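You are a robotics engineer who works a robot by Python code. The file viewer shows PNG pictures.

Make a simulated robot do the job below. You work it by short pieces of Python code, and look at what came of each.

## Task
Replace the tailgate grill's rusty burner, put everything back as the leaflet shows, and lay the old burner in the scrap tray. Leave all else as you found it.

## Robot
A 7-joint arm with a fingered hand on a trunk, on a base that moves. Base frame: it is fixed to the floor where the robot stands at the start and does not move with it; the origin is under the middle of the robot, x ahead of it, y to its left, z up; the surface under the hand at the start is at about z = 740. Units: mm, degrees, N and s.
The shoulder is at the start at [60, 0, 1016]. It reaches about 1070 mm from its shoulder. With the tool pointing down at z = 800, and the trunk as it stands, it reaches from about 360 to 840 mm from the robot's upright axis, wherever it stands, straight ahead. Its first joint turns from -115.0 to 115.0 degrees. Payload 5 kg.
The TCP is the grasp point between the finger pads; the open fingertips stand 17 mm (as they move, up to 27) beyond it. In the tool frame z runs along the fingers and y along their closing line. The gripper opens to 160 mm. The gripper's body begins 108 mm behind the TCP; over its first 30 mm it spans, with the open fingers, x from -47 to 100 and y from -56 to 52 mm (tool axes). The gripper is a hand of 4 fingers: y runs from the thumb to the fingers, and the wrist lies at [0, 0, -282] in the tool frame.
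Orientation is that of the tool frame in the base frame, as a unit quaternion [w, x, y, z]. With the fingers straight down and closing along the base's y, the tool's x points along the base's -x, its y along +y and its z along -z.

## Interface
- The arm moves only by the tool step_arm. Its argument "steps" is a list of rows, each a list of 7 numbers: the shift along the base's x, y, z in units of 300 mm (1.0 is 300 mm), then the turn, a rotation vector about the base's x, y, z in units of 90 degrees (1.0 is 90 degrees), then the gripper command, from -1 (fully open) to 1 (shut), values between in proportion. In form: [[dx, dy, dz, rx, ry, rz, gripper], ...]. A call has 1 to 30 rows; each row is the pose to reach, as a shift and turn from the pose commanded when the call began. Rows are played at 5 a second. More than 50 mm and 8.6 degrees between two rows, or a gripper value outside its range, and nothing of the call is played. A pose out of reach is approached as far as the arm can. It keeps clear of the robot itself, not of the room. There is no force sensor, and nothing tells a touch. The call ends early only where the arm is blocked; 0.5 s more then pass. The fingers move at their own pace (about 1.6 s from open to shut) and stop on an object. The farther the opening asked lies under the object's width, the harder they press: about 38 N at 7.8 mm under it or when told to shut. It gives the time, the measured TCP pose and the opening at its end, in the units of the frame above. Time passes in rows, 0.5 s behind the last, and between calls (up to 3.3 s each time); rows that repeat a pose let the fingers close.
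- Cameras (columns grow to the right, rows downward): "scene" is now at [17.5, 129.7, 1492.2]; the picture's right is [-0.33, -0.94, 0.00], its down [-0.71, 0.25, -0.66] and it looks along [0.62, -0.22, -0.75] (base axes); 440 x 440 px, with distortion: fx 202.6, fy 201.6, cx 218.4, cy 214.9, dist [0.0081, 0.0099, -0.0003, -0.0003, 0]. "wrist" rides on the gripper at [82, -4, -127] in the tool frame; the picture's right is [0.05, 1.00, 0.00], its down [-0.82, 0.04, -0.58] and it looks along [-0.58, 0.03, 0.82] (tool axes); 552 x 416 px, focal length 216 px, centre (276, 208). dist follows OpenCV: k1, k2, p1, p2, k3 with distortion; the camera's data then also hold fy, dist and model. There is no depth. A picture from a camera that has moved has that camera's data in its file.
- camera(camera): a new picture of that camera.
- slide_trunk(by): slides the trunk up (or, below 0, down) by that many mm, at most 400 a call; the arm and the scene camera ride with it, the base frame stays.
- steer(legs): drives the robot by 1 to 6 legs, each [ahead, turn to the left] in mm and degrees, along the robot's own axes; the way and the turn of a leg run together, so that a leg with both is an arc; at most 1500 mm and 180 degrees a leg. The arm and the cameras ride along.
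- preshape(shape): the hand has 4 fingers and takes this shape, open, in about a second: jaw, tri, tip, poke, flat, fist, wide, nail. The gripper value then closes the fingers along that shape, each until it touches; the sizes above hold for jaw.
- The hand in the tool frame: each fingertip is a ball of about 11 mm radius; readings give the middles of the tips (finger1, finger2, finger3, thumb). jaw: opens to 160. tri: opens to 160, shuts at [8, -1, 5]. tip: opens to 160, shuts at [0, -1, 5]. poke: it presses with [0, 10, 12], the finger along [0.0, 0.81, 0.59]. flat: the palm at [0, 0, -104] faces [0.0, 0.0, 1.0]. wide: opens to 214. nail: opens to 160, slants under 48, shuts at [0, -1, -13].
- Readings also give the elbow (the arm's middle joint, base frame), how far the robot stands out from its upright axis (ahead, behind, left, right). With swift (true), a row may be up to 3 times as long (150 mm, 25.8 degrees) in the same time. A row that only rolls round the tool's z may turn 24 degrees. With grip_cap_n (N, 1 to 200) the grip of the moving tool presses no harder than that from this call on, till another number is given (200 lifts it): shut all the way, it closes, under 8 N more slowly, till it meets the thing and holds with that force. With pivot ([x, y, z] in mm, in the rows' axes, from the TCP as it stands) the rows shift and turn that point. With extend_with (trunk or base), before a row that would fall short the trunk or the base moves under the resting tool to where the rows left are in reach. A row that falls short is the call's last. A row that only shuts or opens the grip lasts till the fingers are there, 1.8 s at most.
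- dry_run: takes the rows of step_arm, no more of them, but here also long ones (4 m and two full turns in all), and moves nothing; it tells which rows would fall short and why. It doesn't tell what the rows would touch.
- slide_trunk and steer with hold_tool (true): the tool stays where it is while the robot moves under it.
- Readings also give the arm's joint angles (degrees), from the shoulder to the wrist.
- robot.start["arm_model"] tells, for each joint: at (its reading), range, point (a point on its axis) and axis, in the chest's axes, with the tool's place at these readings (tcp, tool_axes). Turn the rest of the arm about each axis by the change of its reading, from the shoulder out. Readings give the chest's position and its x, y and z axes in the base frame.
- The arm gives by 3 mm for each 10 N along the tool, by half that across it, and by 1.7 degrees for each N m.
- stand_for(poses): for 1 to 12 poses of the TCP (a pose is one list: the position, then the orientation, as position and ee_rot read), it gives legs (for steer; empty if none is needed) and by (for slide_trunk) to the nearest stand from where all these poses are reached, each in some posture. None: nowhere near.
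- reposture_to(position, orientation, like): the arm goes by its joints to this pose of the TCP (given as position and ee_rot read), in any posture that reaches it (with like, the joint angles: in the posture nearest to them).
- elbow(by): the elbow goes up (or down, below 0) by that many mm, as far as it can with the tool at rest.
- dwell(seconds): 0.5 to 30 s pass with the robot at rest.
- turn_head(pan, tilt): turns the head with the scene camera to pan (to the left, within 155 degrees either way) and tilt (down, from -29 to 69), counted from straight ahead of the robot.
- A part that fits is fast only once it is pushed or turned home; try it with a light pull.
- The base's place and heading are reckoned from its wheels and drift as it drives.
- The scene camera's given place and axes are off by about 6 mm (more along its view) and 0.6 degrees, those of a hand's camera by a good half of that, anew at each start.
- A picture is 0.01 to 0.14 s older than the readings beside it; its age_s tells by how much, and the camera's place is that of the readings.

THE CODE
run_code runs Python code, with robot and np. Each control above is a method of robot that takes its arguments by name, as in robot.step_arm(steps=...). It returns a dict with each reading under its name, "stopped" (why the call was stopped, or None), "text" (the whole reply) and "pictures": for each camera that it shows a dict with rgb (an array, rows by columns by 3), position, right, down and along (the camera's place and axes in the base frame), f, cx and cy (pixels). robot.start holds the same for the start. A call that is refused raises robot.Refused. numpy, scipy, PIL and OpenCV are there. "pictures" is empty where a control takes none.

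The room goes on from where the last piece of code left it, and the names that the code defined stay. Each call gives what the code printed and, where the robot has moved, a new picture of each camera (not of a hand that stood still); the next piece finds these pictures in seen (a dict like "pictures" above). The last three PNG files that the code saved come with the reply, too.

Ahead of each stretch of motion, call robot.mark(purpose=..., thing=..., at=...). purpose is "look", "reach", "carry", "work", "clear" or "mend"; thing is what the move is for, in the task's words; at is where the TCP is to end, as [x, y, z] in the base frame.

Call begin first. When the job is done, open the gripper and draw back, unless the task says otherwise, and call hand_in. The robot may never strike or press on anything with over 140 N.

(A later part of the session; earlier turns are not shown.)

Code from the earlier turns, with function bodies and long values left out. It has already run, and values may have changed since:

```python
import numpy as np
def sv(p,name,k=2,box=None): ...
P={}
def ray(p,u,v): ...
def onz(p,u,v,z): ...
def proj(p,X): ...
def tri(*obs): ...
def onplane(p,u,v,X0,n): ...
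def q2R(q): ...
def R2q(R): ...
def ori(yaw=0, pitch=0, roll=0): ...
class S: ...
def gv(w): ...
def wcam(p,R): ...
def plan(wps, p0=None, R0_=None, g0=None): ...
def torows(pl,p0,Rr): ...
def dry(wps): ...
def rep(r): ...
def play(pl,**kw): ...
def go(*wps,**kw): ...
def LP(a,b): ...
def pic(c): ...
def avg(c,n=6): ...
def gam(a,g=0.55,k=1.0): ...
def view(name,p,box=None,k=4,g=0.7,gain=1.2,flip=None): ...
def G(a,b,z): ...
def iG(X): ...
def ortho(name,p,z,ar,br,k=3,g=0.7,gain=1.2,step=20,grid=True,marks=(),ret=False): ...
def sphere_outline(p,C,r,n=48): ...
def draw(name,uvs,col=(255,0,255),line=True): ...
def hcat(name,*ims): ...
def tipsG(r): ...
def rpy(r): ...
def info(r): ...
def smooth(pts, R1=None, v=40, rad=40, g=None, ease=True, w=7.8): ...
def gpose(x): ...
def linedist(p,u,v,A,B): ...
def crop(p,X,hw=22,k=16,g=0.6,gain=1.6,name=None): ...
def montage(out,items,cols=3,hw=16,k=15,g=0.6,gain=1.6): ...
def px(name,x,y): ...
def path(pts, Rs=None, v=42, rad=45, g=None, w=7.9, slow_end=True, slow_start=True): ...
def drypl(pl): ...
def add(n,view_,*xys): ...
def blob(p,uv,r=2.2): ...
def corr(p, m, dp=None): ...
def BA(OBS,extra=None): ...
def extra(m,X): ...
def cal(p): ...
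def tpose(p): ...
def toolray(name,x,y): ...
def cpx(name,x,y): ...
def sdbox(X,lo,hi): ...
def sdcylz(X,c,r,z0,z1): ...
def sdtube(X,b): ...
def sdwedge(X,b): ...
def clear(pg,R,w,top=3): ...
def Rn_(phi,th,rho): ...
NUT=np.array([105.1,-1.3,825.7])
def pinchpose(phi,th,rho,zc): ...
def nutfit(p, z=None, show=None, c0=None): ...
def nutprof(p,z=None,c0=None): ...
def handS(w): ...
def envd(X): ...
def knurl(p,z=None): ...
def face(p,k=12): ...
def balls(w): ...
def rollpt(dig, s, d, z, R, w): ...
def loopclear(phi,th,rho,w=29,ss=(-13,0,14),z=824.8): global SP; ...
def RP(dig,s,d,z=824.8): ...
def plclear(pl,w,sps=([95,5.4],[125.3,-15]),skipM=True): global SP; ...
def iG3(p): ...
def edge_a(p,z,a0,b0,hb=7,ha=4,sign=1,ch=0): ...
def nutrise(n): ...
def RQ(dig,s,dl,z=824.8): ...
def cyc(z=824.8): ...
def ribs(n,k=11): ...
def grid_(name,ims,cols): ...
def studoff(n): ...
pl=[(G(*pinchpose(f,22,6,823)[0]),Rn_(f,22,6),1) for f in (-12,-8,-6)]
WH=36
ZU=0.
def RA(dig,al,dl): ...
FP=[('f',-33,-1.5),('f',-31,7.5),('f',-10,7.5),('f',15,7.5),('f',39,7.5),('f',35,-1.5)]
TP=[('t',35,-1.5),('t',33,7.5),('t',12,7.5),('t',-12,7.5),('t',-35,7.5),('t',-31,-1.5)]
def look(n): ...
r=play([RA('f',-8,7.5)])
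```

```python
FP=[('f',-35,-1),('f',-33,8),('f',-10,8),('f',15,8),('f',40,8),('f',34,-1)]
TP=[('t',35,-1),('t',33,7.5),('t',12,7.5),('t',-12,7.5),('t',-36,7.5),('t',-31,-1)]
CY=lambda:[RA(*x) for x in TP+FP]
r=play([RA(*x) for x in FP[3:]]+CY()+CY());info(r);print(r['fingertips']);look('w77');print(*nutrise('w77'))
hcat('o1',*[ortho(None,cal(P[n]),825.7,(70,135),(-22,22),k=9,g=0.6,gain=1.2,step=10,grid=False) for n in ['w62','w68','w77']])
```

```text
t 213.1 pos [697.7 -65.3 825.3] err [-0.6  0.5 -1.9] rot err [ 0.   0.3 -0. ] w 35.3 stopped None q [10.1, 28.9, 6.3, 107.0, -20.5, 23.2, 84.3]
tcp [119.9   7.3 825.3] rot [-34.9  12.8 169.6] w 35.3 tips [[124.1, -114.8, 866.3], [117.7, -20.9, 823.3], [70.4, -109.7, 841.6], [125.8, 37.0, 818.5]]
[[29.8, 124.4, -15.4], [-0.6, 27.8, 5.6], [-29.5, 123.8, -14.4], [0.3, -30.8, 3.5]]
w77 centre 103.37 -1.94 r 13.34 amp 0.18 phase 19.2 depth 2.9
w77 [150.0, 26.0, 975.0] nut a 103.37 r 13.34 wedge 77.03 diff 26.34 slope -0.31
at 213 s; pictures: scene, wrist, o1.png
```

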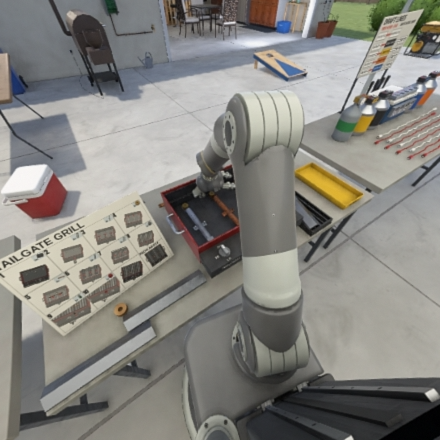

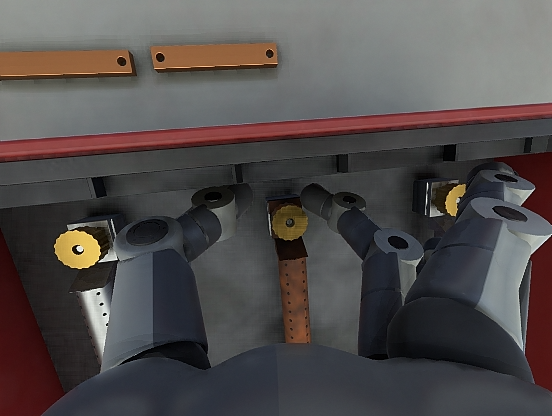

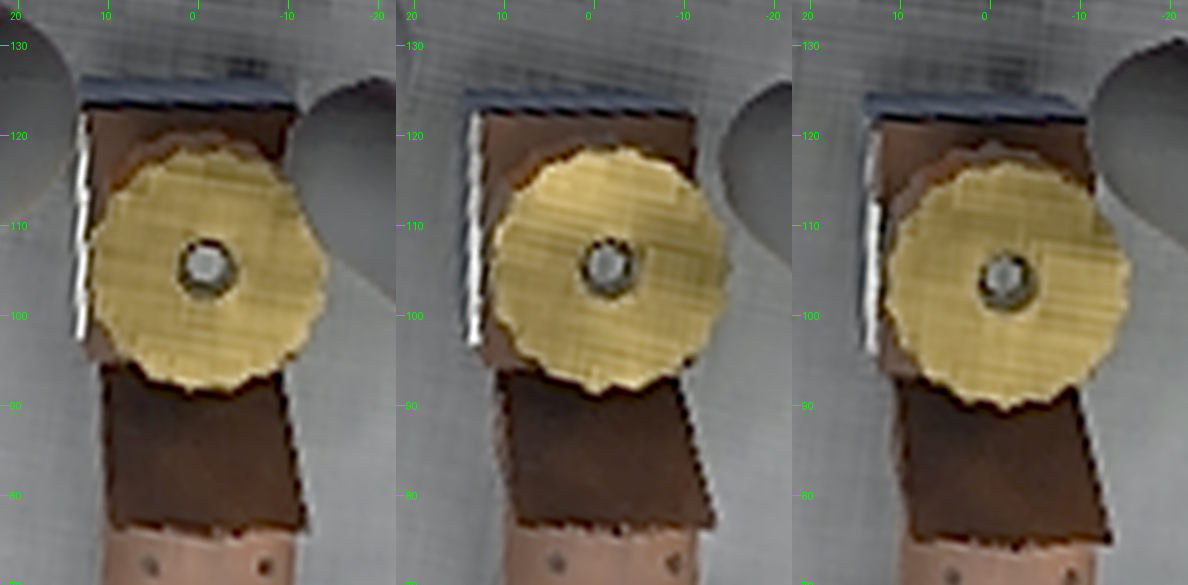

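```python
ZU=1.2
r=play(CY()+CY());info(r);look('w78');print(*nutrise('w78'));print(*studoff('w78'))
hcat('o1',*[ortho(None,cal(P[n]),825.7,(70,135),(-22,22),k=9,g=0.6,gain=1.2,step=10,grid=False) for n in ['w77','w78']])
```

```text
t 218.3 pos [700.2 -64.1 826.2] err [ 1.9  1.7 -2.2] rot err [ 0.   0.3 -0. ] w 35.1 stopped None q [8.8, 29.0, 4.8, 106.6, -18.5, 23.3, 82.6]
tcp [122.6   7.9 826.2] rot [-34.9  12.8 169.6] w 35.1 tips [[126.8, -114.2, 867.2], [120.4, -20.3, 824.2], [73.1, -109.1, 842.5], [128.5, 37.6, 819.4]]
w78 centre 104.95 -1.78 r 13.21 amp 0.15 phase 17.3 depth 3.1
w78 [153.0, 26.0, 974.0] nut a 104.95 r 13.21 wedge 79.32 diff 25.63 slope -0.32
w78 stud off [1.  0.5] slope [0.3 0.2] depth 3.1 r 13.21 camz 974.4
at 218 s; pictures: scene, wrist, o1.png
```

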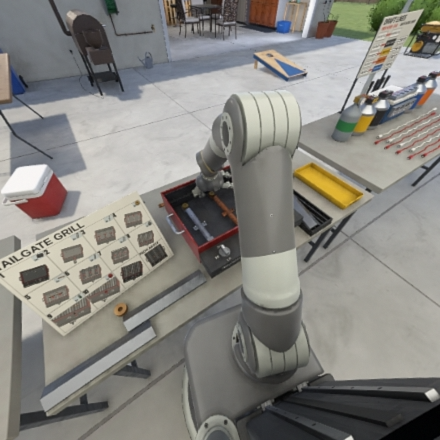

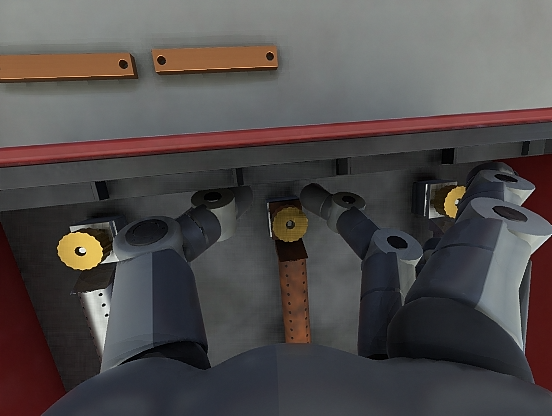

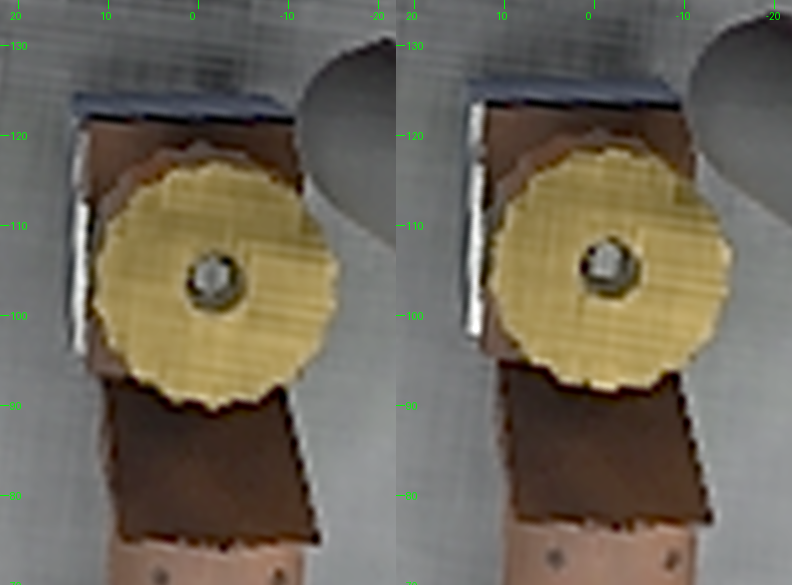

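```python
ZU=2.0
r=play(CY()+CY());info(r);look('w79');print(*nutrise('w79'));print(*studoff('w79'))
hcat('o1',*[ortho(None,cal(P[n]),825.7,(70,135),(-22,22),k=9,g=0.6,gain=1.2,step=10,grid=False) for n in ['w77','w78','w79']])
```

```text
t 223.6 pos [699.5 -63.6 828.5] err [ 1.2  2.2 -0.7] rot err [-0.1  0.3 -0.2] w 34.6 stopped None q [9.2, 28.7, 5.4, 106.8, -19.2, 23.5, 83.3]
tcp [122.1   8.5 828.5] rot [-34.8  13.  169.5] w 34.6 tips [[125.9, -113.5, 869.7], [119.8, -19.7, 826.6], [72.2, -108.3, 845.0], [128.2, 37.7, 821.0]]
w79 centre 103.93 -2.89 r 13.32 amp 0.18 phase 8.7 depth 3.3
w79 [151.0, 26.0, 977.0] nut a 103.93 r 13.32 wedge 78.16 diff 25.77 slope -0.31
w79 stud off [1.1 0.5] slope [0.3 0.2] depth 3.3 r 13.32 camz 977.5
at 224 s; pictures: scene, wrist, o1.png
```

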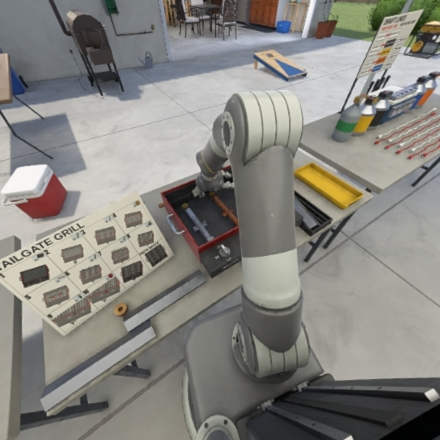

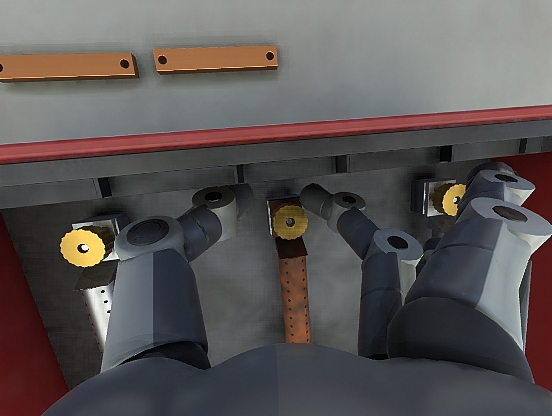

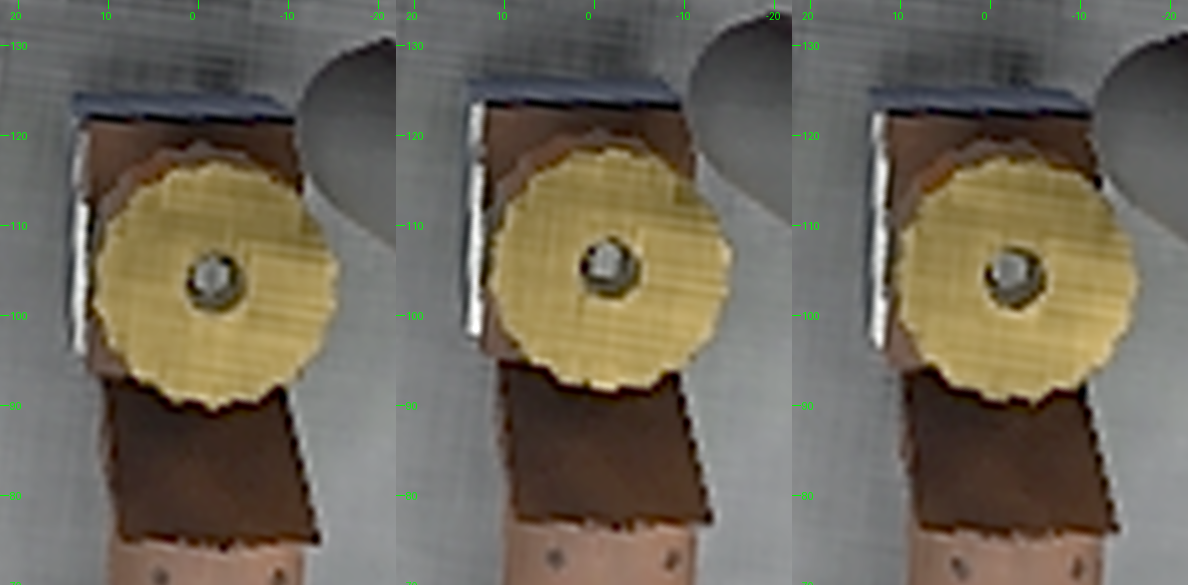

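```python
pU,RU=pinchpose(-15,0,2,824.8)
pl=[(G(*pinchpose(f,t,ro,z)[0])+G(da,db,0)-G(0,0,0),Rn_(f,t,ro),gv(36)) for f,t,ro,z,da,db in [(-10,21,6,826,8,3),(-12,15,5,826,1,0),(-14,8,3.5,825.5,0,0),(-15,2,2.3,825,0,0),(-15,0,2,824.8,0,0)]]
print([c for c in plclear(pl,36,sps=([123,-13],)) if not c[1].endswith('M')][:4])
print([c for c in plclear(pl[-1:],21,sps=([95,5.4],[110,-3])) if not c[1].endswith('M')][:4]);print(drypl(pl))
r=play(pl);info(r);look('w80')
view('v1',P['w80'],box=(176,130,376,290),k=5,g=0.6,gain=1.3)
for z in (826,827,828,829): print(z,knurl(P['w80'],z))
```

```text
[(6.2, 'upl', 't2', 4, 123), (7.6, 'lowl', 't1', 4, 123), (7.7, 'tab30', 't1', 4, 123)]
[(1.9, 'nutS-141', 'sn', 0, 110), (7.1, 'upl', 't2', 0, 95), (7.5, 'tab30', 't1', 0, 95), (8.8, 'lowl', 't1', 0, 95)]
every row is in reach
t 225.1 pos [685.1 -77.3 829. ] err [-0.3  0.6 -0.8] rot err [ 0.  -0.3 -0.1] w 35.8 stopped None q [10.3, 39.4, 6.0, 83.3, -25.1, 67.1, 71.0]
tcp [104.8  -1.3 829. ] rot [  0.    2.8 164.9] w 35.8 tips [[101.3, -128.6, 848.7], [97.1, -28.4, 823.5], [44.2, -112.7, 847.5], [113.0, 27.8, 823.7]]
w80 centre 103.56 -0.15 r 13.17 amp 0.16 phase 8.7 depth 2.7
826 centre 103.76 -0.18 r 13.14 amp 0.16 phase 8.7
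827 centre 104.42 -0.29 r 13.04 amp 0.16 phase 8.7
828 centre 105.08 -0.41 r 12.94 amp 0.16 phase 8.7
829 centre 105.75 -0.52 r 12.84 amp 0.16 phase 8.7
at 225 s; pictures: scene, wrist, v1.png
```

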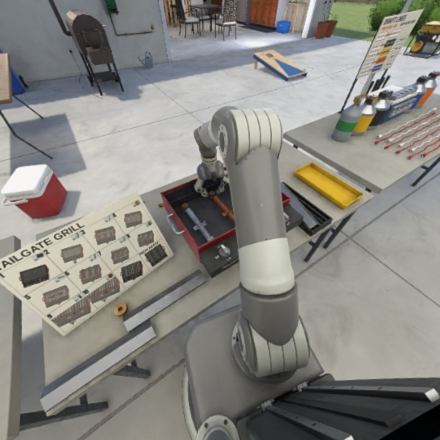

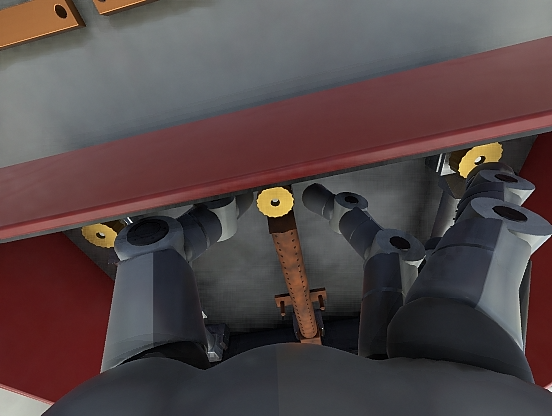

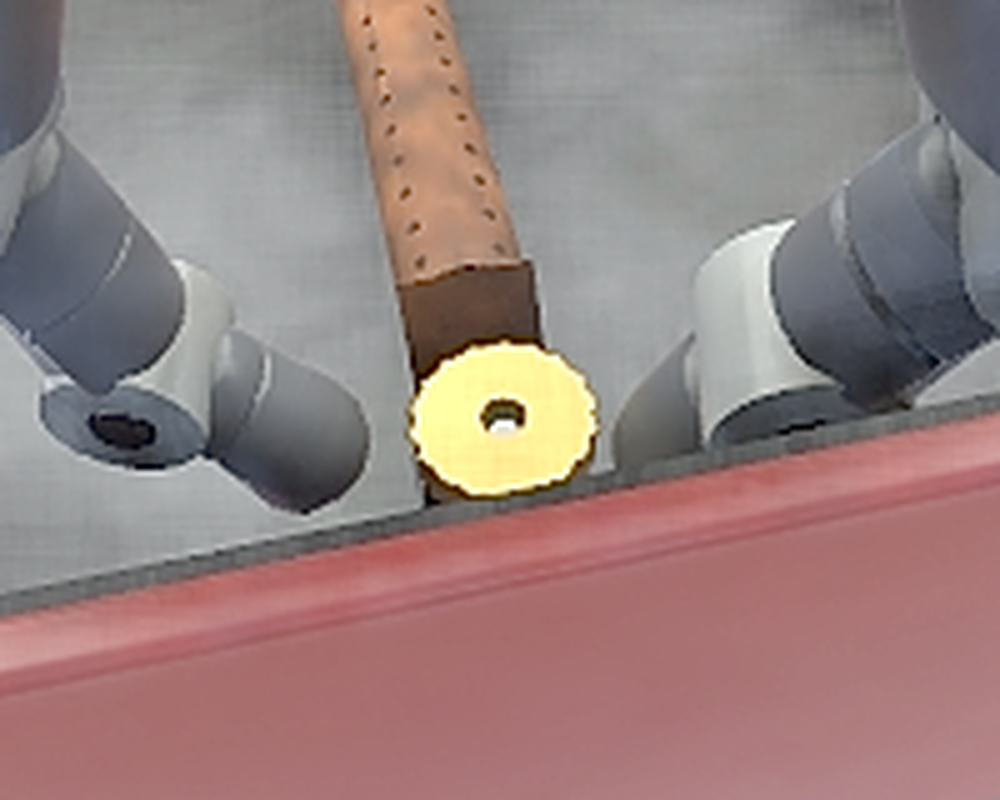

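```python
r=go(dict(g=1,gnow=True,n=1),grip_cap_n=14);info(r);look('w81')
r=play([(G(*(pU+[0,0,z])),RU,1) for z in (1.5,3.5,5)]);info(r);print(r['fingertips']);look('w82')
view('v1',P['w81'],box=(176,130,376,290),k=5,g=0.6,gain=1.3)
view('v2',P['w82'],box=(176,130,376,290),k=5,g=0.6,gain=1.3)
```

```text
t 226.4 pos [685.2 -77.3 828.7] err [-0.2  0.6 -1.1] rot err [ 0.  -0.4 -0.1] w 20.1 stopped None q [10.3, 39.4, 6.0, 83.4, -25.1, 67.0, 71.0]
tcp [104.9  -1.4 828.7] rot [ -0.2   2.9 164.9] w 20.1 tips [[101.5, -125.6, 844.7], [100.2, -20.0, 823.3], [44.4, -109.7, 843.5], [110.5, 21.5, 823.4]]
w81 centre 103.22 -0.38 r 13.07 amp 0.15 phase 8.4 depth 2.9
t 227.5 pos [685.6 -76.4 831.3] err [ 0.2  1.5 -3.5] rot err [ 0.2 -0.  -0.2] w 19.2 stopped None q [10.1, 39.4, 5.9, 83.0, -25.2, 67.7, 70.8]
tcp [105.5  -0.6 831.3] rot [  0.3   2.6 164.8] w 19.2 tips [[108.6, -103.7, 831.5], [100.8, -19.2, 825.8], [50.1, -92.1, 832.8], [111.4, 21.4, 826.1]]
[[30.0, 98.7, 3.0], [0.3, 19.0, 6.1], [-29.5, 102.8, 1.8], [-0.1, -22.9, 4.5]]
w82 centre 101.89 -0.97 r 13.04 amp 0.06 phase 9.5 depth 2.9
at 228 s; pictures: scene, wrist, v1.png, v2.png
```

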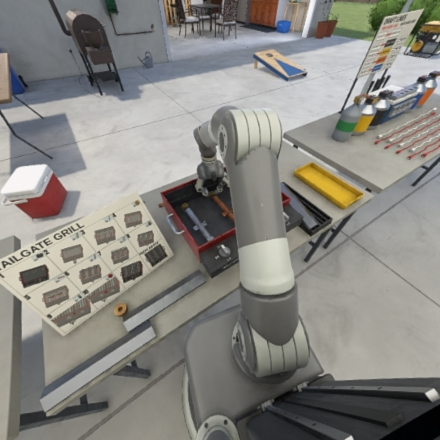

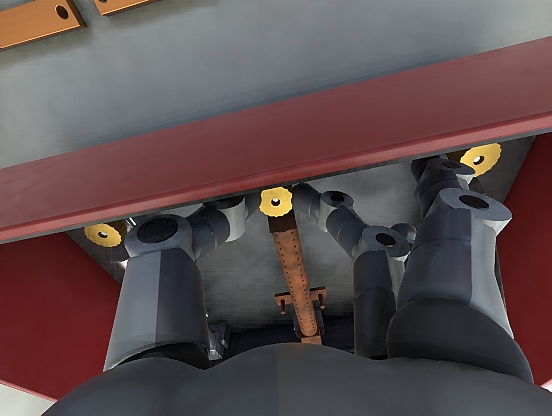

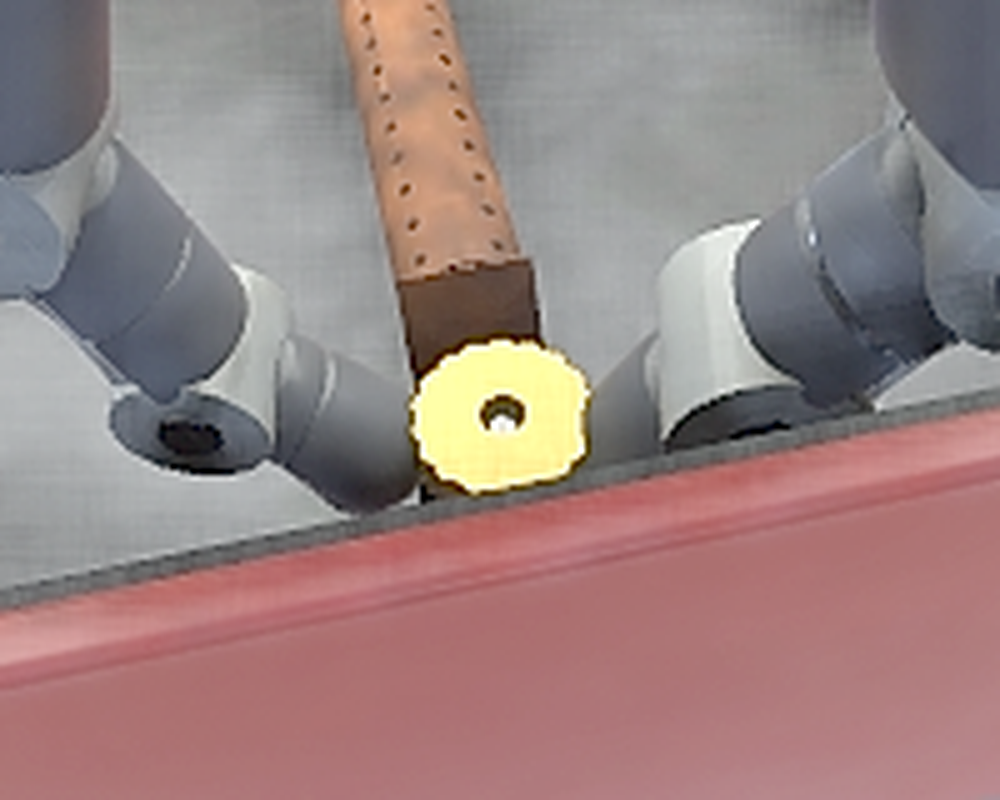

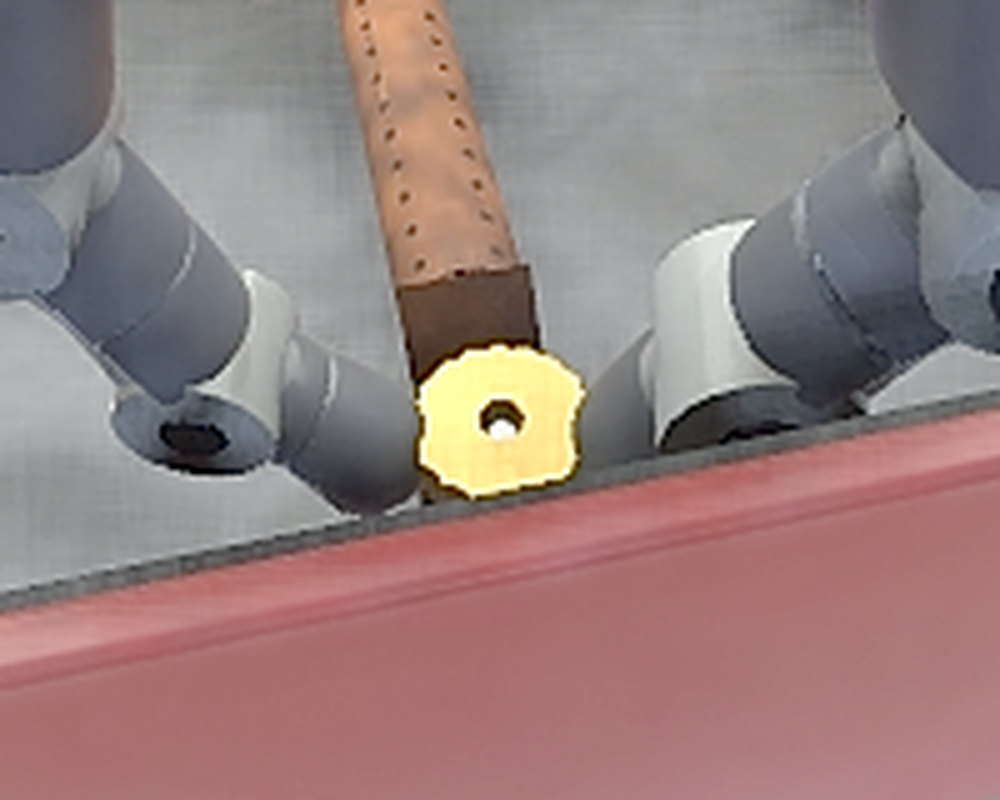

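```python
FP=[('f',-36,-1),('f',-36,8),('f',-32,8),('f',-10,8),('f',15,8),('f',39,8),('f',42,5),('f',36,-1)]
TP=[('t',35,-1),('t',35,7.5),('t',28,7.5),('t',5,7.5),('t',-18,7.5),('t',-38,7.5),('t',-33,-1)]
ZU=1.8
r=go(dict(g=gv(36),gnow=True,n=1))
back=[(G(*pinchpose(f,t,ro,z)[0])+G(da,db,0)-G(0,0,0),Rn_(f,t,ro),gv(36)) for f,t,ro,z,da,db in [(-13,7,3.5,827,0,0),(-11,14,5,827,1,0),(-9,20,6.3,828,5,-3)]]
r=play(back+CY());r=play(CY());info(r);look('w83');print(*nutrise('w83'))
ZU=2.6
r=play(CY()+CY());info(r);look('w84');print(*nutrise('w84'))
hcat('o1',*[ortho(None,cal(P[n]),825.7,(70,145),(-22,22),k=9,g=0.6,gain=1.2,step=10,grid=False) for n in ['w79','w83','w84']])
```

```text
t 229.0 pos [686.  -77.6 834.4] err [ 0.6  0.3 -0.4] rot err [ 0.2 -0.1 -0.1] w 35.5 stopped None q [10.2, 39.2, 5.9, 82.8, -25.3, 68.2, 70.5]
t 233.1 pos [699.4 -64.3 830.4] err [0.5 0.9 1.4] rot err [-0.1  0.2  0.1] w 33.7 stopped None q [9.0, 28.4, 4.9, 106.9, -18.4, 23.5, 82.2]
t 236.6 pos [698.4 -65.8 830.9] err [-0.5 -0.6  1.9] rot err [-0.1  0.2  0.1] w 33.7 stopped None q [10.3, 28.6, 6.5, 106.7, -20.4, 23.8, 83.6]
tcp [120.5   6.7 830.9] rot [-35.   13.  169.7] w 33.7 tips [[125.2, -116.6, 870.5], [120.2, -19.2, 828.9], [71.0, -110.7, 848.5], [126.3, 35.6, 823.2]]
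w83 centre 104.70 -2.51 r 13.36 amp 0.17 phase 6.3 depth 2.9
w83 [152.0, 26.0, 979.0] nut a 104.70 r 13.36 wedge 78.85 diff 25.85 slope -0.31
t 243.2 pos [699.9 -65.9 830.1] err [ 1.  -0.7  0.3] rot err [-0.1  0.2  0.1] w 35.0 stopped None q [8.7, 28.6, 4.7, 106.6, -18.1, 23.6, 82.0]
tcp [121.9   6.2 830.1] rot [-35.   13.  169.7] w 35.0 tips [[126.6, -117.0, 869.7], [120.5, -22.4, 827.8], [72.5, -111.2, 847.7], [127.7, 35.1, 822.4]]
w84 centre 104.88 -2.04 r 13.32 amp 0.17 phase 7.0 depth 3.0
w84 [153.0, 26.0, 978.0] nut a 104.88 r 13.32 wedge 79.49 diff 25.39 slope -0.32
at 243 s; pictures: scene, wrist, o1.png
```

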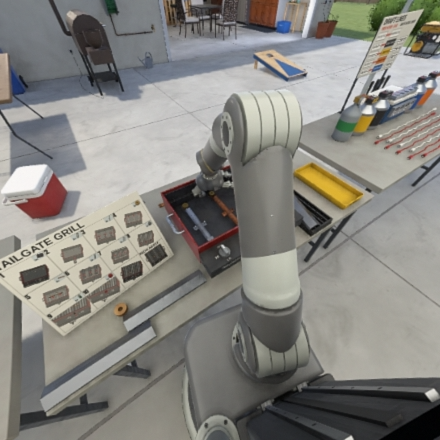

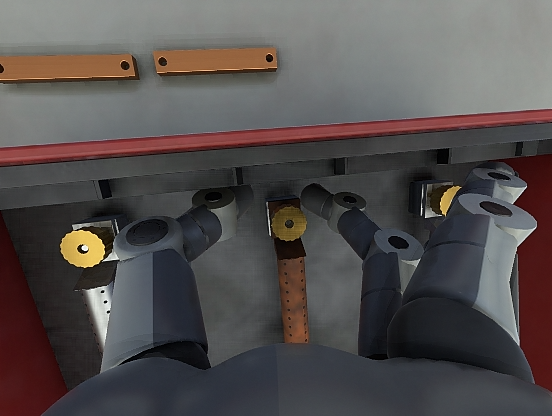

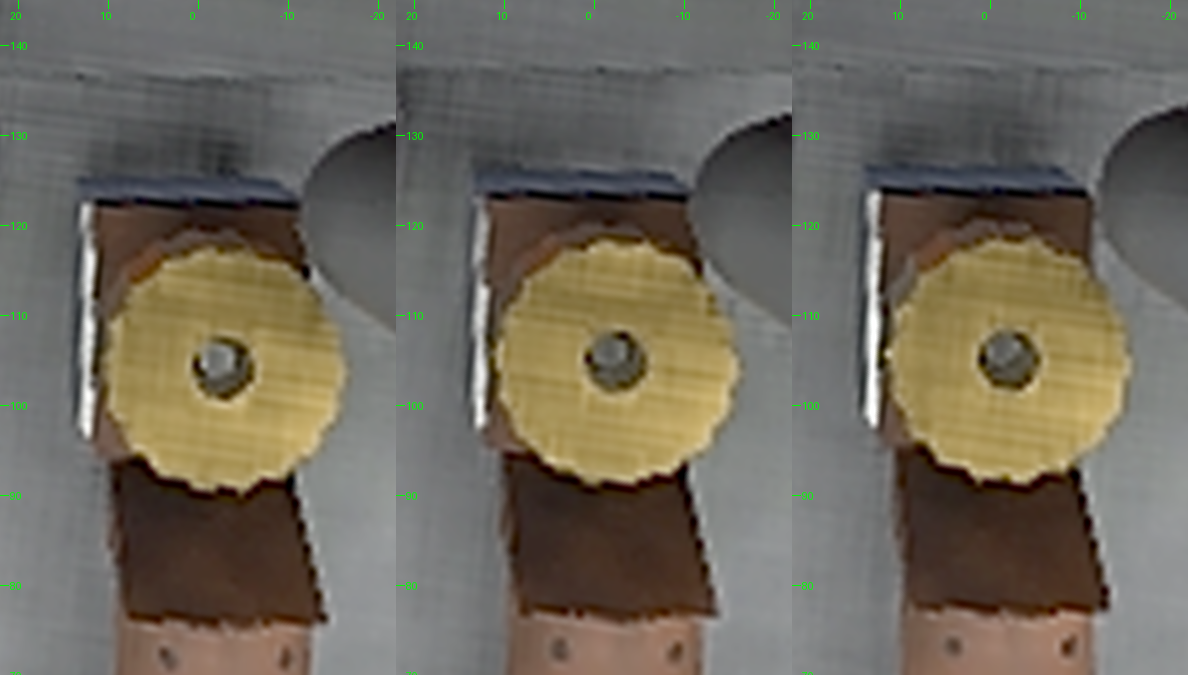

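```python
def PP(f,t,ro,z,g,da=0,db=0): return (G(*(pinchpose(f,t,ro,z)[0]+[da,db,0])),Rn_(f,t,ro),g)
pl=[PP(-13,21,6,827,gv(36),7,2),PP(-18,17,4.5,826,gv(36),1,0),PP(-23,13,3,825,gv(36)),PP(-26,10,2.5,824.3,gv(36))]
st2=[PP(f,10,2.5,824.3+dz,1) for f,dz in [(-23,1.5),(-18,3),(-13,3.5),(-9,4),(-8,4)]]
print([c for c in plclear(pl,36,sps=([123,-13],)) if not c[1].endswith('M')][:4])
print([c for c in plclear(st2,21,sps=([95,5.4],[110,-3])) if not c[1].endswith('M')][:4])
r=play(pl);info(r);look('w85')
r=go(dict(g=1,gnow=True,n=1),grip_cap_n=25);info(r);look('w86')
r=play(st2);info(r);print(r['fingertips']);look('w87')
view('v1',P['w86'],box=(176,130,376,290),k=5,g=0.6,gain=1.3)
view('v2',P['w87'],box=(176,130,376,290),k=5,g=0.6,gain=1.3)
```

```text
[(4.1, 'lowl', 't1', 3, 123), (4.1, 'upl', 't2', 3, 123), (4.6, 'tab30', 't1', 3, 123)]
[(5.9, 'lowl', 's+30_0', 4, 95), (7.3, 'tab30', 't1', 0, 95), (8.1, 'tab-110', 's+30_0', 4, 95), (8.4, 'lowl', 't1', 0, 95)]
t 244.5 pos [685.6 -77.6 830. ] err [1.2 0.1 0.7] rot err [ 0.2  0.  -0.1] w 35.0 stopped None q [7.2, 33.7, 2.3, 94.0, -20.0, 50.0, 88.2]
tcp [105.2  -1.7 830. ] rot [-12.6   6.2 153.6] w 35.0 tips [[74.5, -125.4, 853.4], [93.8, -27.6, 824.9], [22.6, -99.1, 845.0], [119.1, 24.9, 824.5]]
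w85 centre 102.88 -0.95 r 13.37 amp 0.20 phase 6.5 depth 3.1
t 246.1 pos [686.4 -78.  828.9] err [ 2.  -0.3 -0.4] rot err [0.2 0.  0.1] w 20.3 stopped None q [7.2, 33.8, 2.3, 94.0, -20.0, 49.8, 88.1]
tcp [105.9  -2.3 828.9] rot [-12.7   6.2 153.8] w 20.3 tips [[85.7, -111.0, 840.5], [99.1, -18.8, 823.9], [33.3, -84.6, 830.4], [117.0, 17.6, 824.7]]
w86 centre 102.39 -1.45 r 13.20 amp 0.18 phase 5.5 depth 3.2
t 247.4 pos [685.8 -77.5 829.1] err [ 1.2  0.5 -4.2] rot err [-0.1  0.1 -0. ] w 19.9 stopped None q [12.8, 33.5, 7.9, 94.6, -20.0, 49.0, 69.5]
tcp [105.4  -1.7 829.1] rot [-14.5   4.9 171.5] w 19.9 tips [[122.6, -99.5, 835.1], [104.0, -19.5, 824.2], [63.4, -92.9, 823.1], [109.1, 21.3, 824.4]]
[[30.5, 94.6, 3.5], [0.1, 17.6, 5.8], [-30.2, 95.8, 5.2], [-0.2, -23.5, 3.7]]
w87 centre 104.57 -1.93 r 13.24 amp 0.17 phase 0.7 depth 3.4
at 247 s; pictures: scene, wrist, v1.png, v2.png
```

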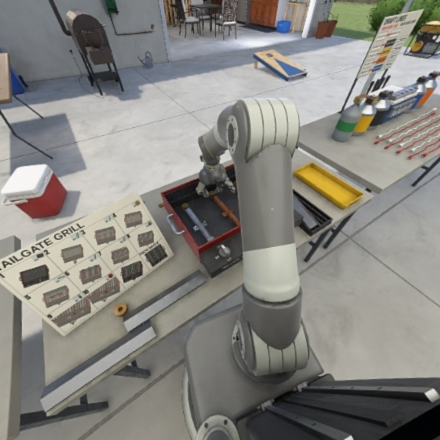

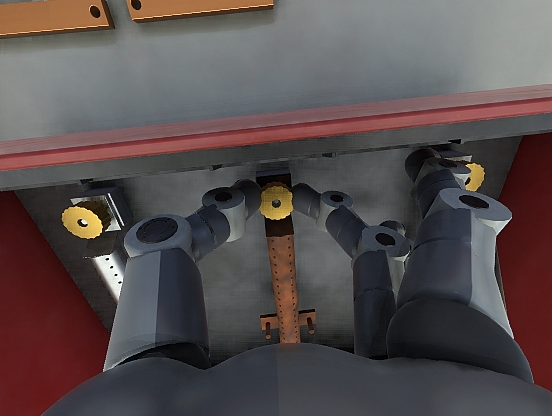

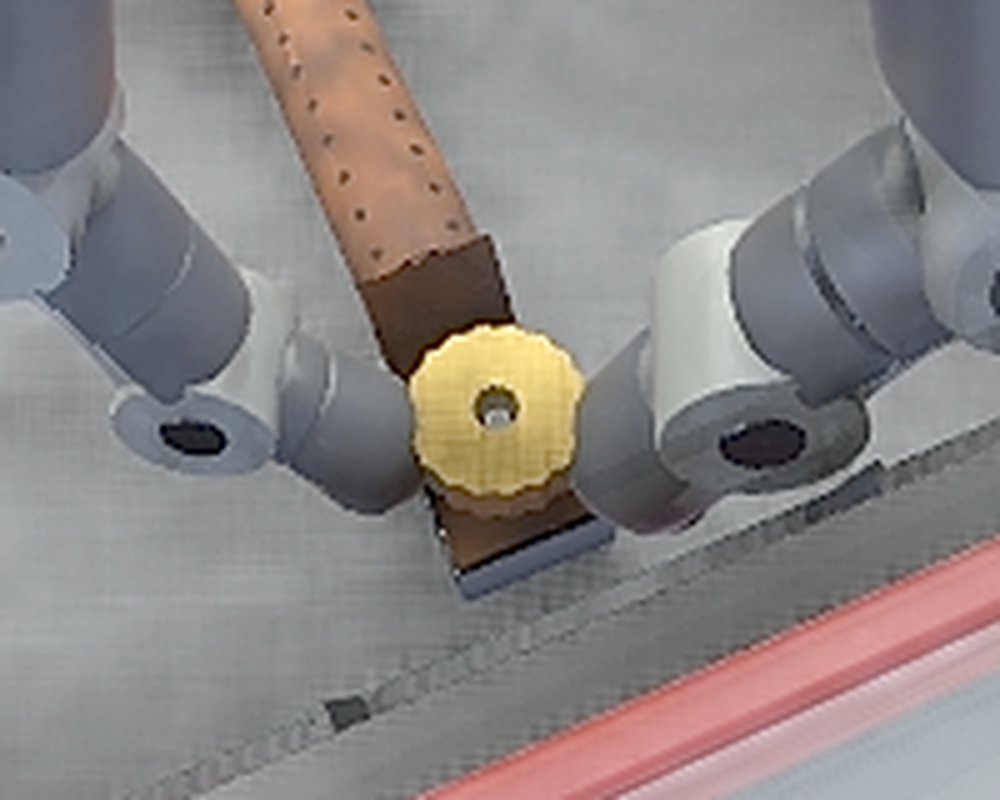

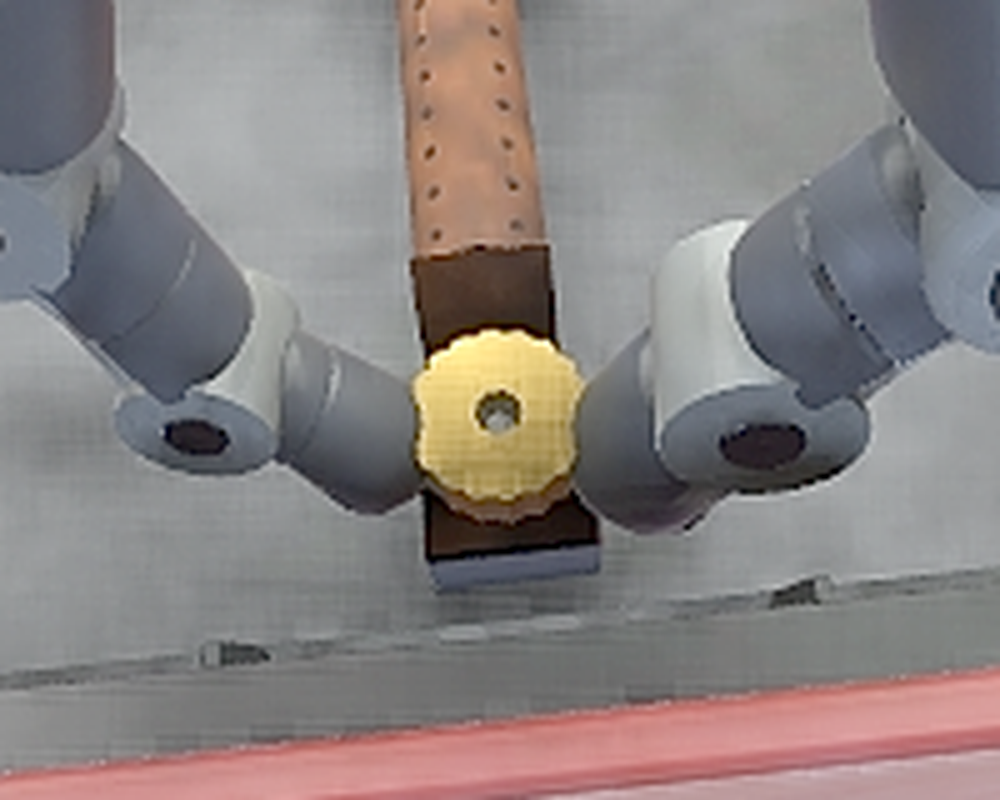

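```python
def rise2(n):
    p=P[n];res,ang,c=nutprof(p);cam=iG3(cal(p)['position']);sl=(c[0]-cam[0])/(cam[2]-825.7)
    e=np.mean([edge_a(p,831,79,c[1]+db,hb=2,sign=1) for db in (-7,7)])
    try: t=edge_a(p,815.5,120.3,c[1]+1,hb=6,ha=3,sign=1)
    except: t=np.nan
    return n,sl,c[0]-e,t-c[0],c[2]
for n in ['w%d'%i for i in range(56,88)]:
    n_,sl,d1,d2,rr=rise2(n);print(n,'slope %.2f  wedge %.2f  tab %.2f r %.2f   rise(w) %.1f'%(sl,d1,d2,rr,(d1-26.45)/sl))
hcat('o1',*[ortho(None,cal(P[n]),825.7,(70,135),(-22,22),k=9,g=0.6,gain=1.2,step=10,grid=False) for n in ['w80','w85','w87']])
```

```text
w56 slope -0.10  wedge 26.64  tab 12.47 r 13.20   rise(w) -1.9
w57 slope -0.23  wedge 26.09  tab 15.04 r 13.10   rise(w) 1.5
w58 slope -0.27  wedge 26.22  tab 11.77 r 13.15   rise(w) 0.9
w59 slope -0.27  wedge 26.12  tab 15.23 r 13.11   rise(w) 1.2
w60 slope -0.25  wedge 26.04  tab 16.92 r 12.99   rise(w) 1.6
w61 slope -0.24  wedge 26.33  tab 15.24 r 13.14   rise(w) 0.5
w62 slope -0.34  wedge 25.97  tab 15.59 r 13.09   rise(w) 1.4
w63 slope -0.06  wedge 26.62  tab 13.11 r 13.16   rise(w) -2.9
w64 slope -0.26  wedge 26.31  tab 15.25 r 13.18   rise(w) 0.5
w65 slope -0.18  wedge 26.34  tab 14.82 r 13.16   rise(w) 0.6
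w66 slope -0.18  wedge 26.34  tab 14.74 r 13.14   rise(w) 0.6
w67 slope -0.16  wedge 26.29  tab 12.73 r 13.13   rise(w) 1.0
w68 slope -0.27  wedge 26.27  tab 15.37 r 13.20   rise(w) 0.7
w69 slope -0.24  wedge 26.14  tab 15.19 r 13.20   rise(w) 1.3
w70 slope -0.24  wedge 26.30  tab 15.22 r 13.27   rise(w) 0.6
w71 slope -0.22  wedge 26.13  tab 14.99 r 13.09   rise(w) 1.4
w72 slope -0.23  wedge 25.86  tab 15.01 r 13.07   rise(w) 2.6
w73 slope -0.15  wedge 26.26  tab 14.65 r 13.13   rise(w) 1.2
w74 slope -0.18  wedge 26.28  tab 12.56 r 13.12   rise(w) 1.0
w75 slope -0.18  wedge 26.38  tab 14.85 r 13.16   rise(w) 0.4
w76 slope -0.19  wedge 26.35  tab 14.94 r 13.20   rise(w) 0.5
w77 slope -0.31  wedge 25.99  tab 15.85 r 13.34   rise(w) 1.5
w78 slope -0.32  wedge 25.50  tab 15.83 r 13.21   rise(w) 2.9
w79 slope -0.31  wedge 25.57  tab 15.97 r 13.32   rise(w) 2.8
w80 slope -0.66  wedge 23.84  tab 18.59 r 13.17   rise(w) 3.9
w81 slope -0.67  wedge 23.78  tab 18.34 r 13.07   rise(w) 4.0
w82 slope -0.67  wedge 23.81  tab 20.66 r 13.04   rise(w) 3.9
w83 slope -0.31  wedge 25.49  tab 16.00 r 13.36   rise(w) 3.1
w84 slope -0.32  wedge 25.15  tab 16.22 r 13.32   rise(w) 4.1
w85 slope -0.44  wedge 24.69  tab 17.14 r 13.37   rise(w) 4.0
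w86 slope -0.44  wedge 24.48  tab 17.07 r 13.20   rise(w) 4.4
w87 slope -0.46  wedge 24.44  tab 13.28 r 13.24   rise(w) 4.3
at 247 s; pictures: o1.png
```

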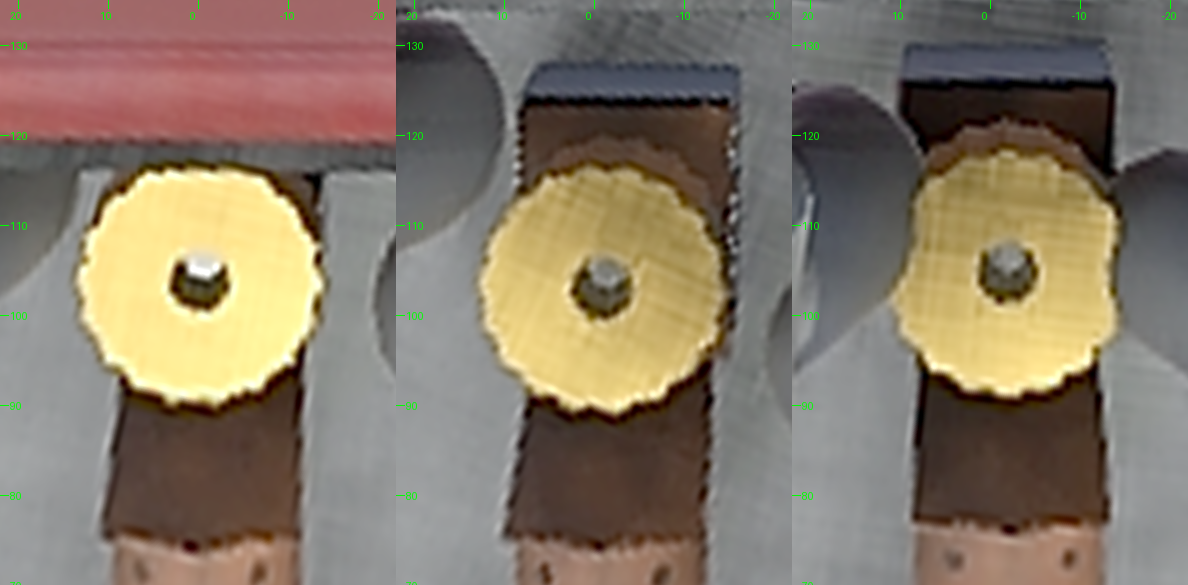

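```python
def RF(dig,al,F,T=0,z=None):
    # commanded pose for the ball at angle al (deg, + to the rear) pressing with F (N; <0: a gap in mm), dragging with T along +al
    a=np.radians(al);u=np.array([np.sin(a),np.cos(a)]);t=np.array([np.cos(a),-np.sin(a)]);r0=21.3 if dig=='f' else 23.4;cy=0.1 if dig=='f' else 0.06
    if F<0: c=(r0-F)*u
    else:
        f=-F*u+T*t;c=r0*u+0.217*(-F*u)+0.17*T*t+np.array([0,cy*f[1]])
    return RP(dig,c[0],c[1],((825.0 if dig=='f' else 826.0)+ZU) if z is None else z)
def twirl(sg=1,F=28):
    # sg=+1 unscrews (thumb forward, then finger rearward); -1 screws on
    if sg>0:
        T_=[('t',33,-3),('t',33,F),('t',27,F,-9),('t',6,F,-9),('t',-15,F,-9),('t',-34,F,-9),('t',-37,-1),('t',-36,-4)]
        F_=[('f',-35,-3),('f',-35,F),('f',-20,F,9),('f',8,F,9),('f',34,F,9),('f',38,-1),('f',36,-4)]
    return [RF(*x) for x in T_+F_]
ZU=0.
print([c for c in plclear(twirl(),WH,sps=([123,-13],)) if not c[1].endswith('M')][:3])
r=go(dict(g=gv(36),gnow=True,n=1))
back=[PP(-8,15,4.5,826,gv(36),1,0),PP(-8,21,6.3,827,gv(36),5,-2)]
r=play(back+twirl());r=play(twirl());info(r);look('w88')
def rise3(n):
    n_,sl,d1,d2,rr=rise2(n);return 'rise %.1f (slope %.2f, r %.2f)'%((26.78-d1)/abs(sl)-2.4,sl,rr)
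print(rise3('w88'))
hcat('o1',*[ortho(None,cal(P[n]),825.7,(70,145),(-22,22),k=9,g=0.6,gain=1.2,step=10,grid=False) for n in ['w84','w88']])
```

```text
[]
t 248.9 pos [684.2 -78.3 832.9] err [-0.4 -0.3 -0.4] rot err [-0.2  0.  -0.1] w 36.4 stopped None q [12.9, 33.3, 7.9, 94.6, -20.0, 49.2, 69.4]
t 252.8 pos [700.  -67.  826.9] err [ 0.5 -1.3  0. ] rot err [ 0.   0.4 -0.1] w 35.1 stopped None q [8.2, 29.0, 3.9, 106.5, -16.7, 23.4, 81.0]
t 256.3 pos [701.2 -64.6 826. ] err [ 1.7  1.1 -0.9] rot err [ 0.   0.4 -0.1] w 33.8 stopped None q [8.9, 29.1, 4.9, 106.4, -18.2, 23.6, 82.2]
tcp [123.5   7.2 826. ] rot [-34.7  12.8 169.5] w 33.8 tips [[129.1, -112.7, 863.2], [121.7, -18.8, 823.5], [73.1, -110.7, 843.1], [129.2, 36.3, 818.5]]
w88 centre 103.63 -2.00 r 13.53 amp 0.20 phase 6.3 depth 3.8
rise -0.6 (slope -0.33, r 13.53)
at 256 s; pictures: scene, wrist, o1.png
```

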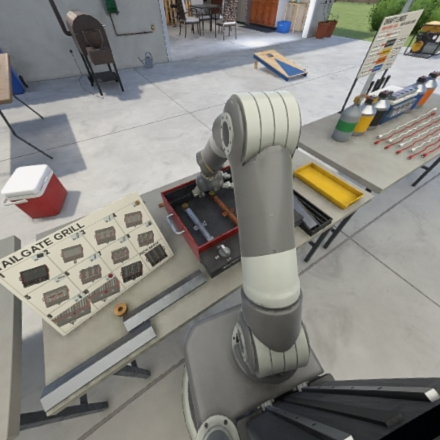

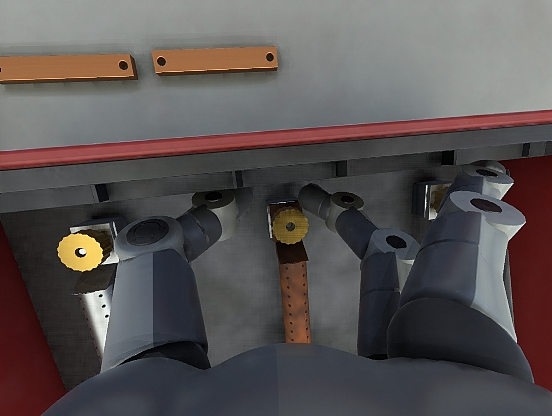

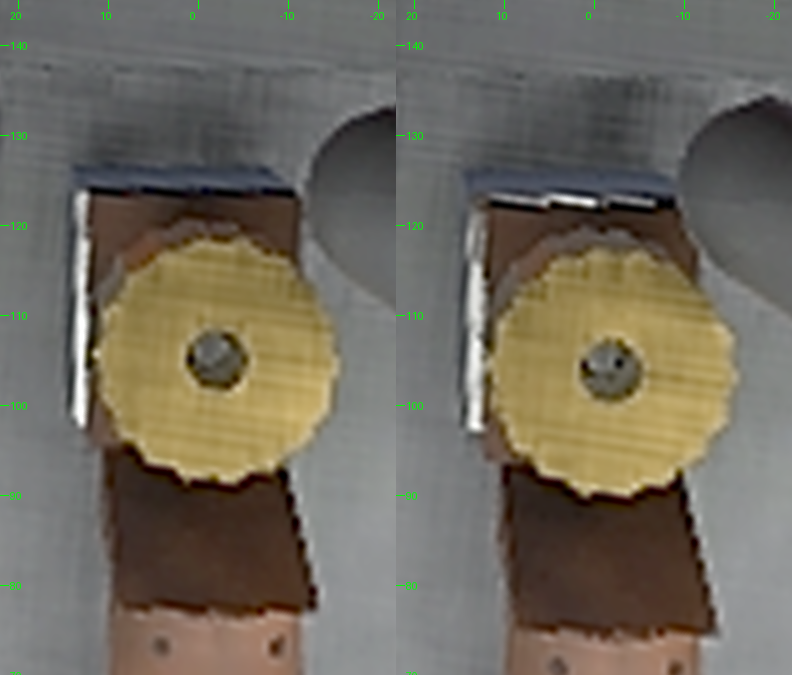

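```python
def rise4(n):
    p=P[n];res,ang,c=nutprof(p);cam=iG3(cal(p)['position']);sl=(c[0]-cam[0])/(cam[2]-825.7)
    uv=[];e=np.mean([edge_a(p,850,138.5,b_,hb=1,ha=4,sign=-1,ch=1) for b_ in (-33,30)])
    return 'nut-tabs %.2f slope %.2f r %.2f'%(c[0]-e,sl,c[2])
ZU=1.0
r=play(twirl());info(r);look('w89')
for n in ['w62','w64','w68','w77','w78','w79','w83','w84','w88','w89']: print(n,rise4(n))
hcat('o1',*[ortho(None,cal(P[n]),825.7,(70,145),(-40,40),k=7,g=0.6,gain=1.2,step=10,grid=False) for n in ['w88','w89']])
```

```text
t 259.8 pos [698.6 -64.3 828.5] err [-0.9  1.4  0.6] rot err [ 0.1  0.4 -0.1] w 33.8 stopped None q [8.4, 28.7, 4.1, 106.7, -16.9, 23.6, 81.1]
tcp [121.    8.1 828.5] rot [-34.7  12.6 169.5] w 33.8 tips [[126.7, -111.9, 865.5], [119.6, -16.8, 827.2], [70.7, -109.8, 845.4], [126.8, 37.3, 821.0]]
w89 centre 103.86 -2.66 r 13.51 amp 0.15 phase 12.0 depth -1.7
w62 nut-tabs -33.03 slope -0.34 r 13.09
w64 nut-tabs -33.19 slope -0.26 r 13.18
w68 nut-tabs -34.70 slope -0.27 r 13.20
w77 nut-tabs -35.04 slope -0.31 r 13.34
w78 nut-tabs -34.25 slope -0.32 r 13.21
w79 nut-tabs -33.91 slope -0.31 r 13.32
w83 nut-tabs -34.27 slope -0.31 r 13.36
w84 nut-tabs -34.39 slope -0.32 r 13.32
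w88 nut-tabs -35.11 slope -0.33 r 13.53
w89 nut-tabs -34.44 slope -0.31 r 13.51
at 260 s; pictures: scene, wrist, o1.png
```

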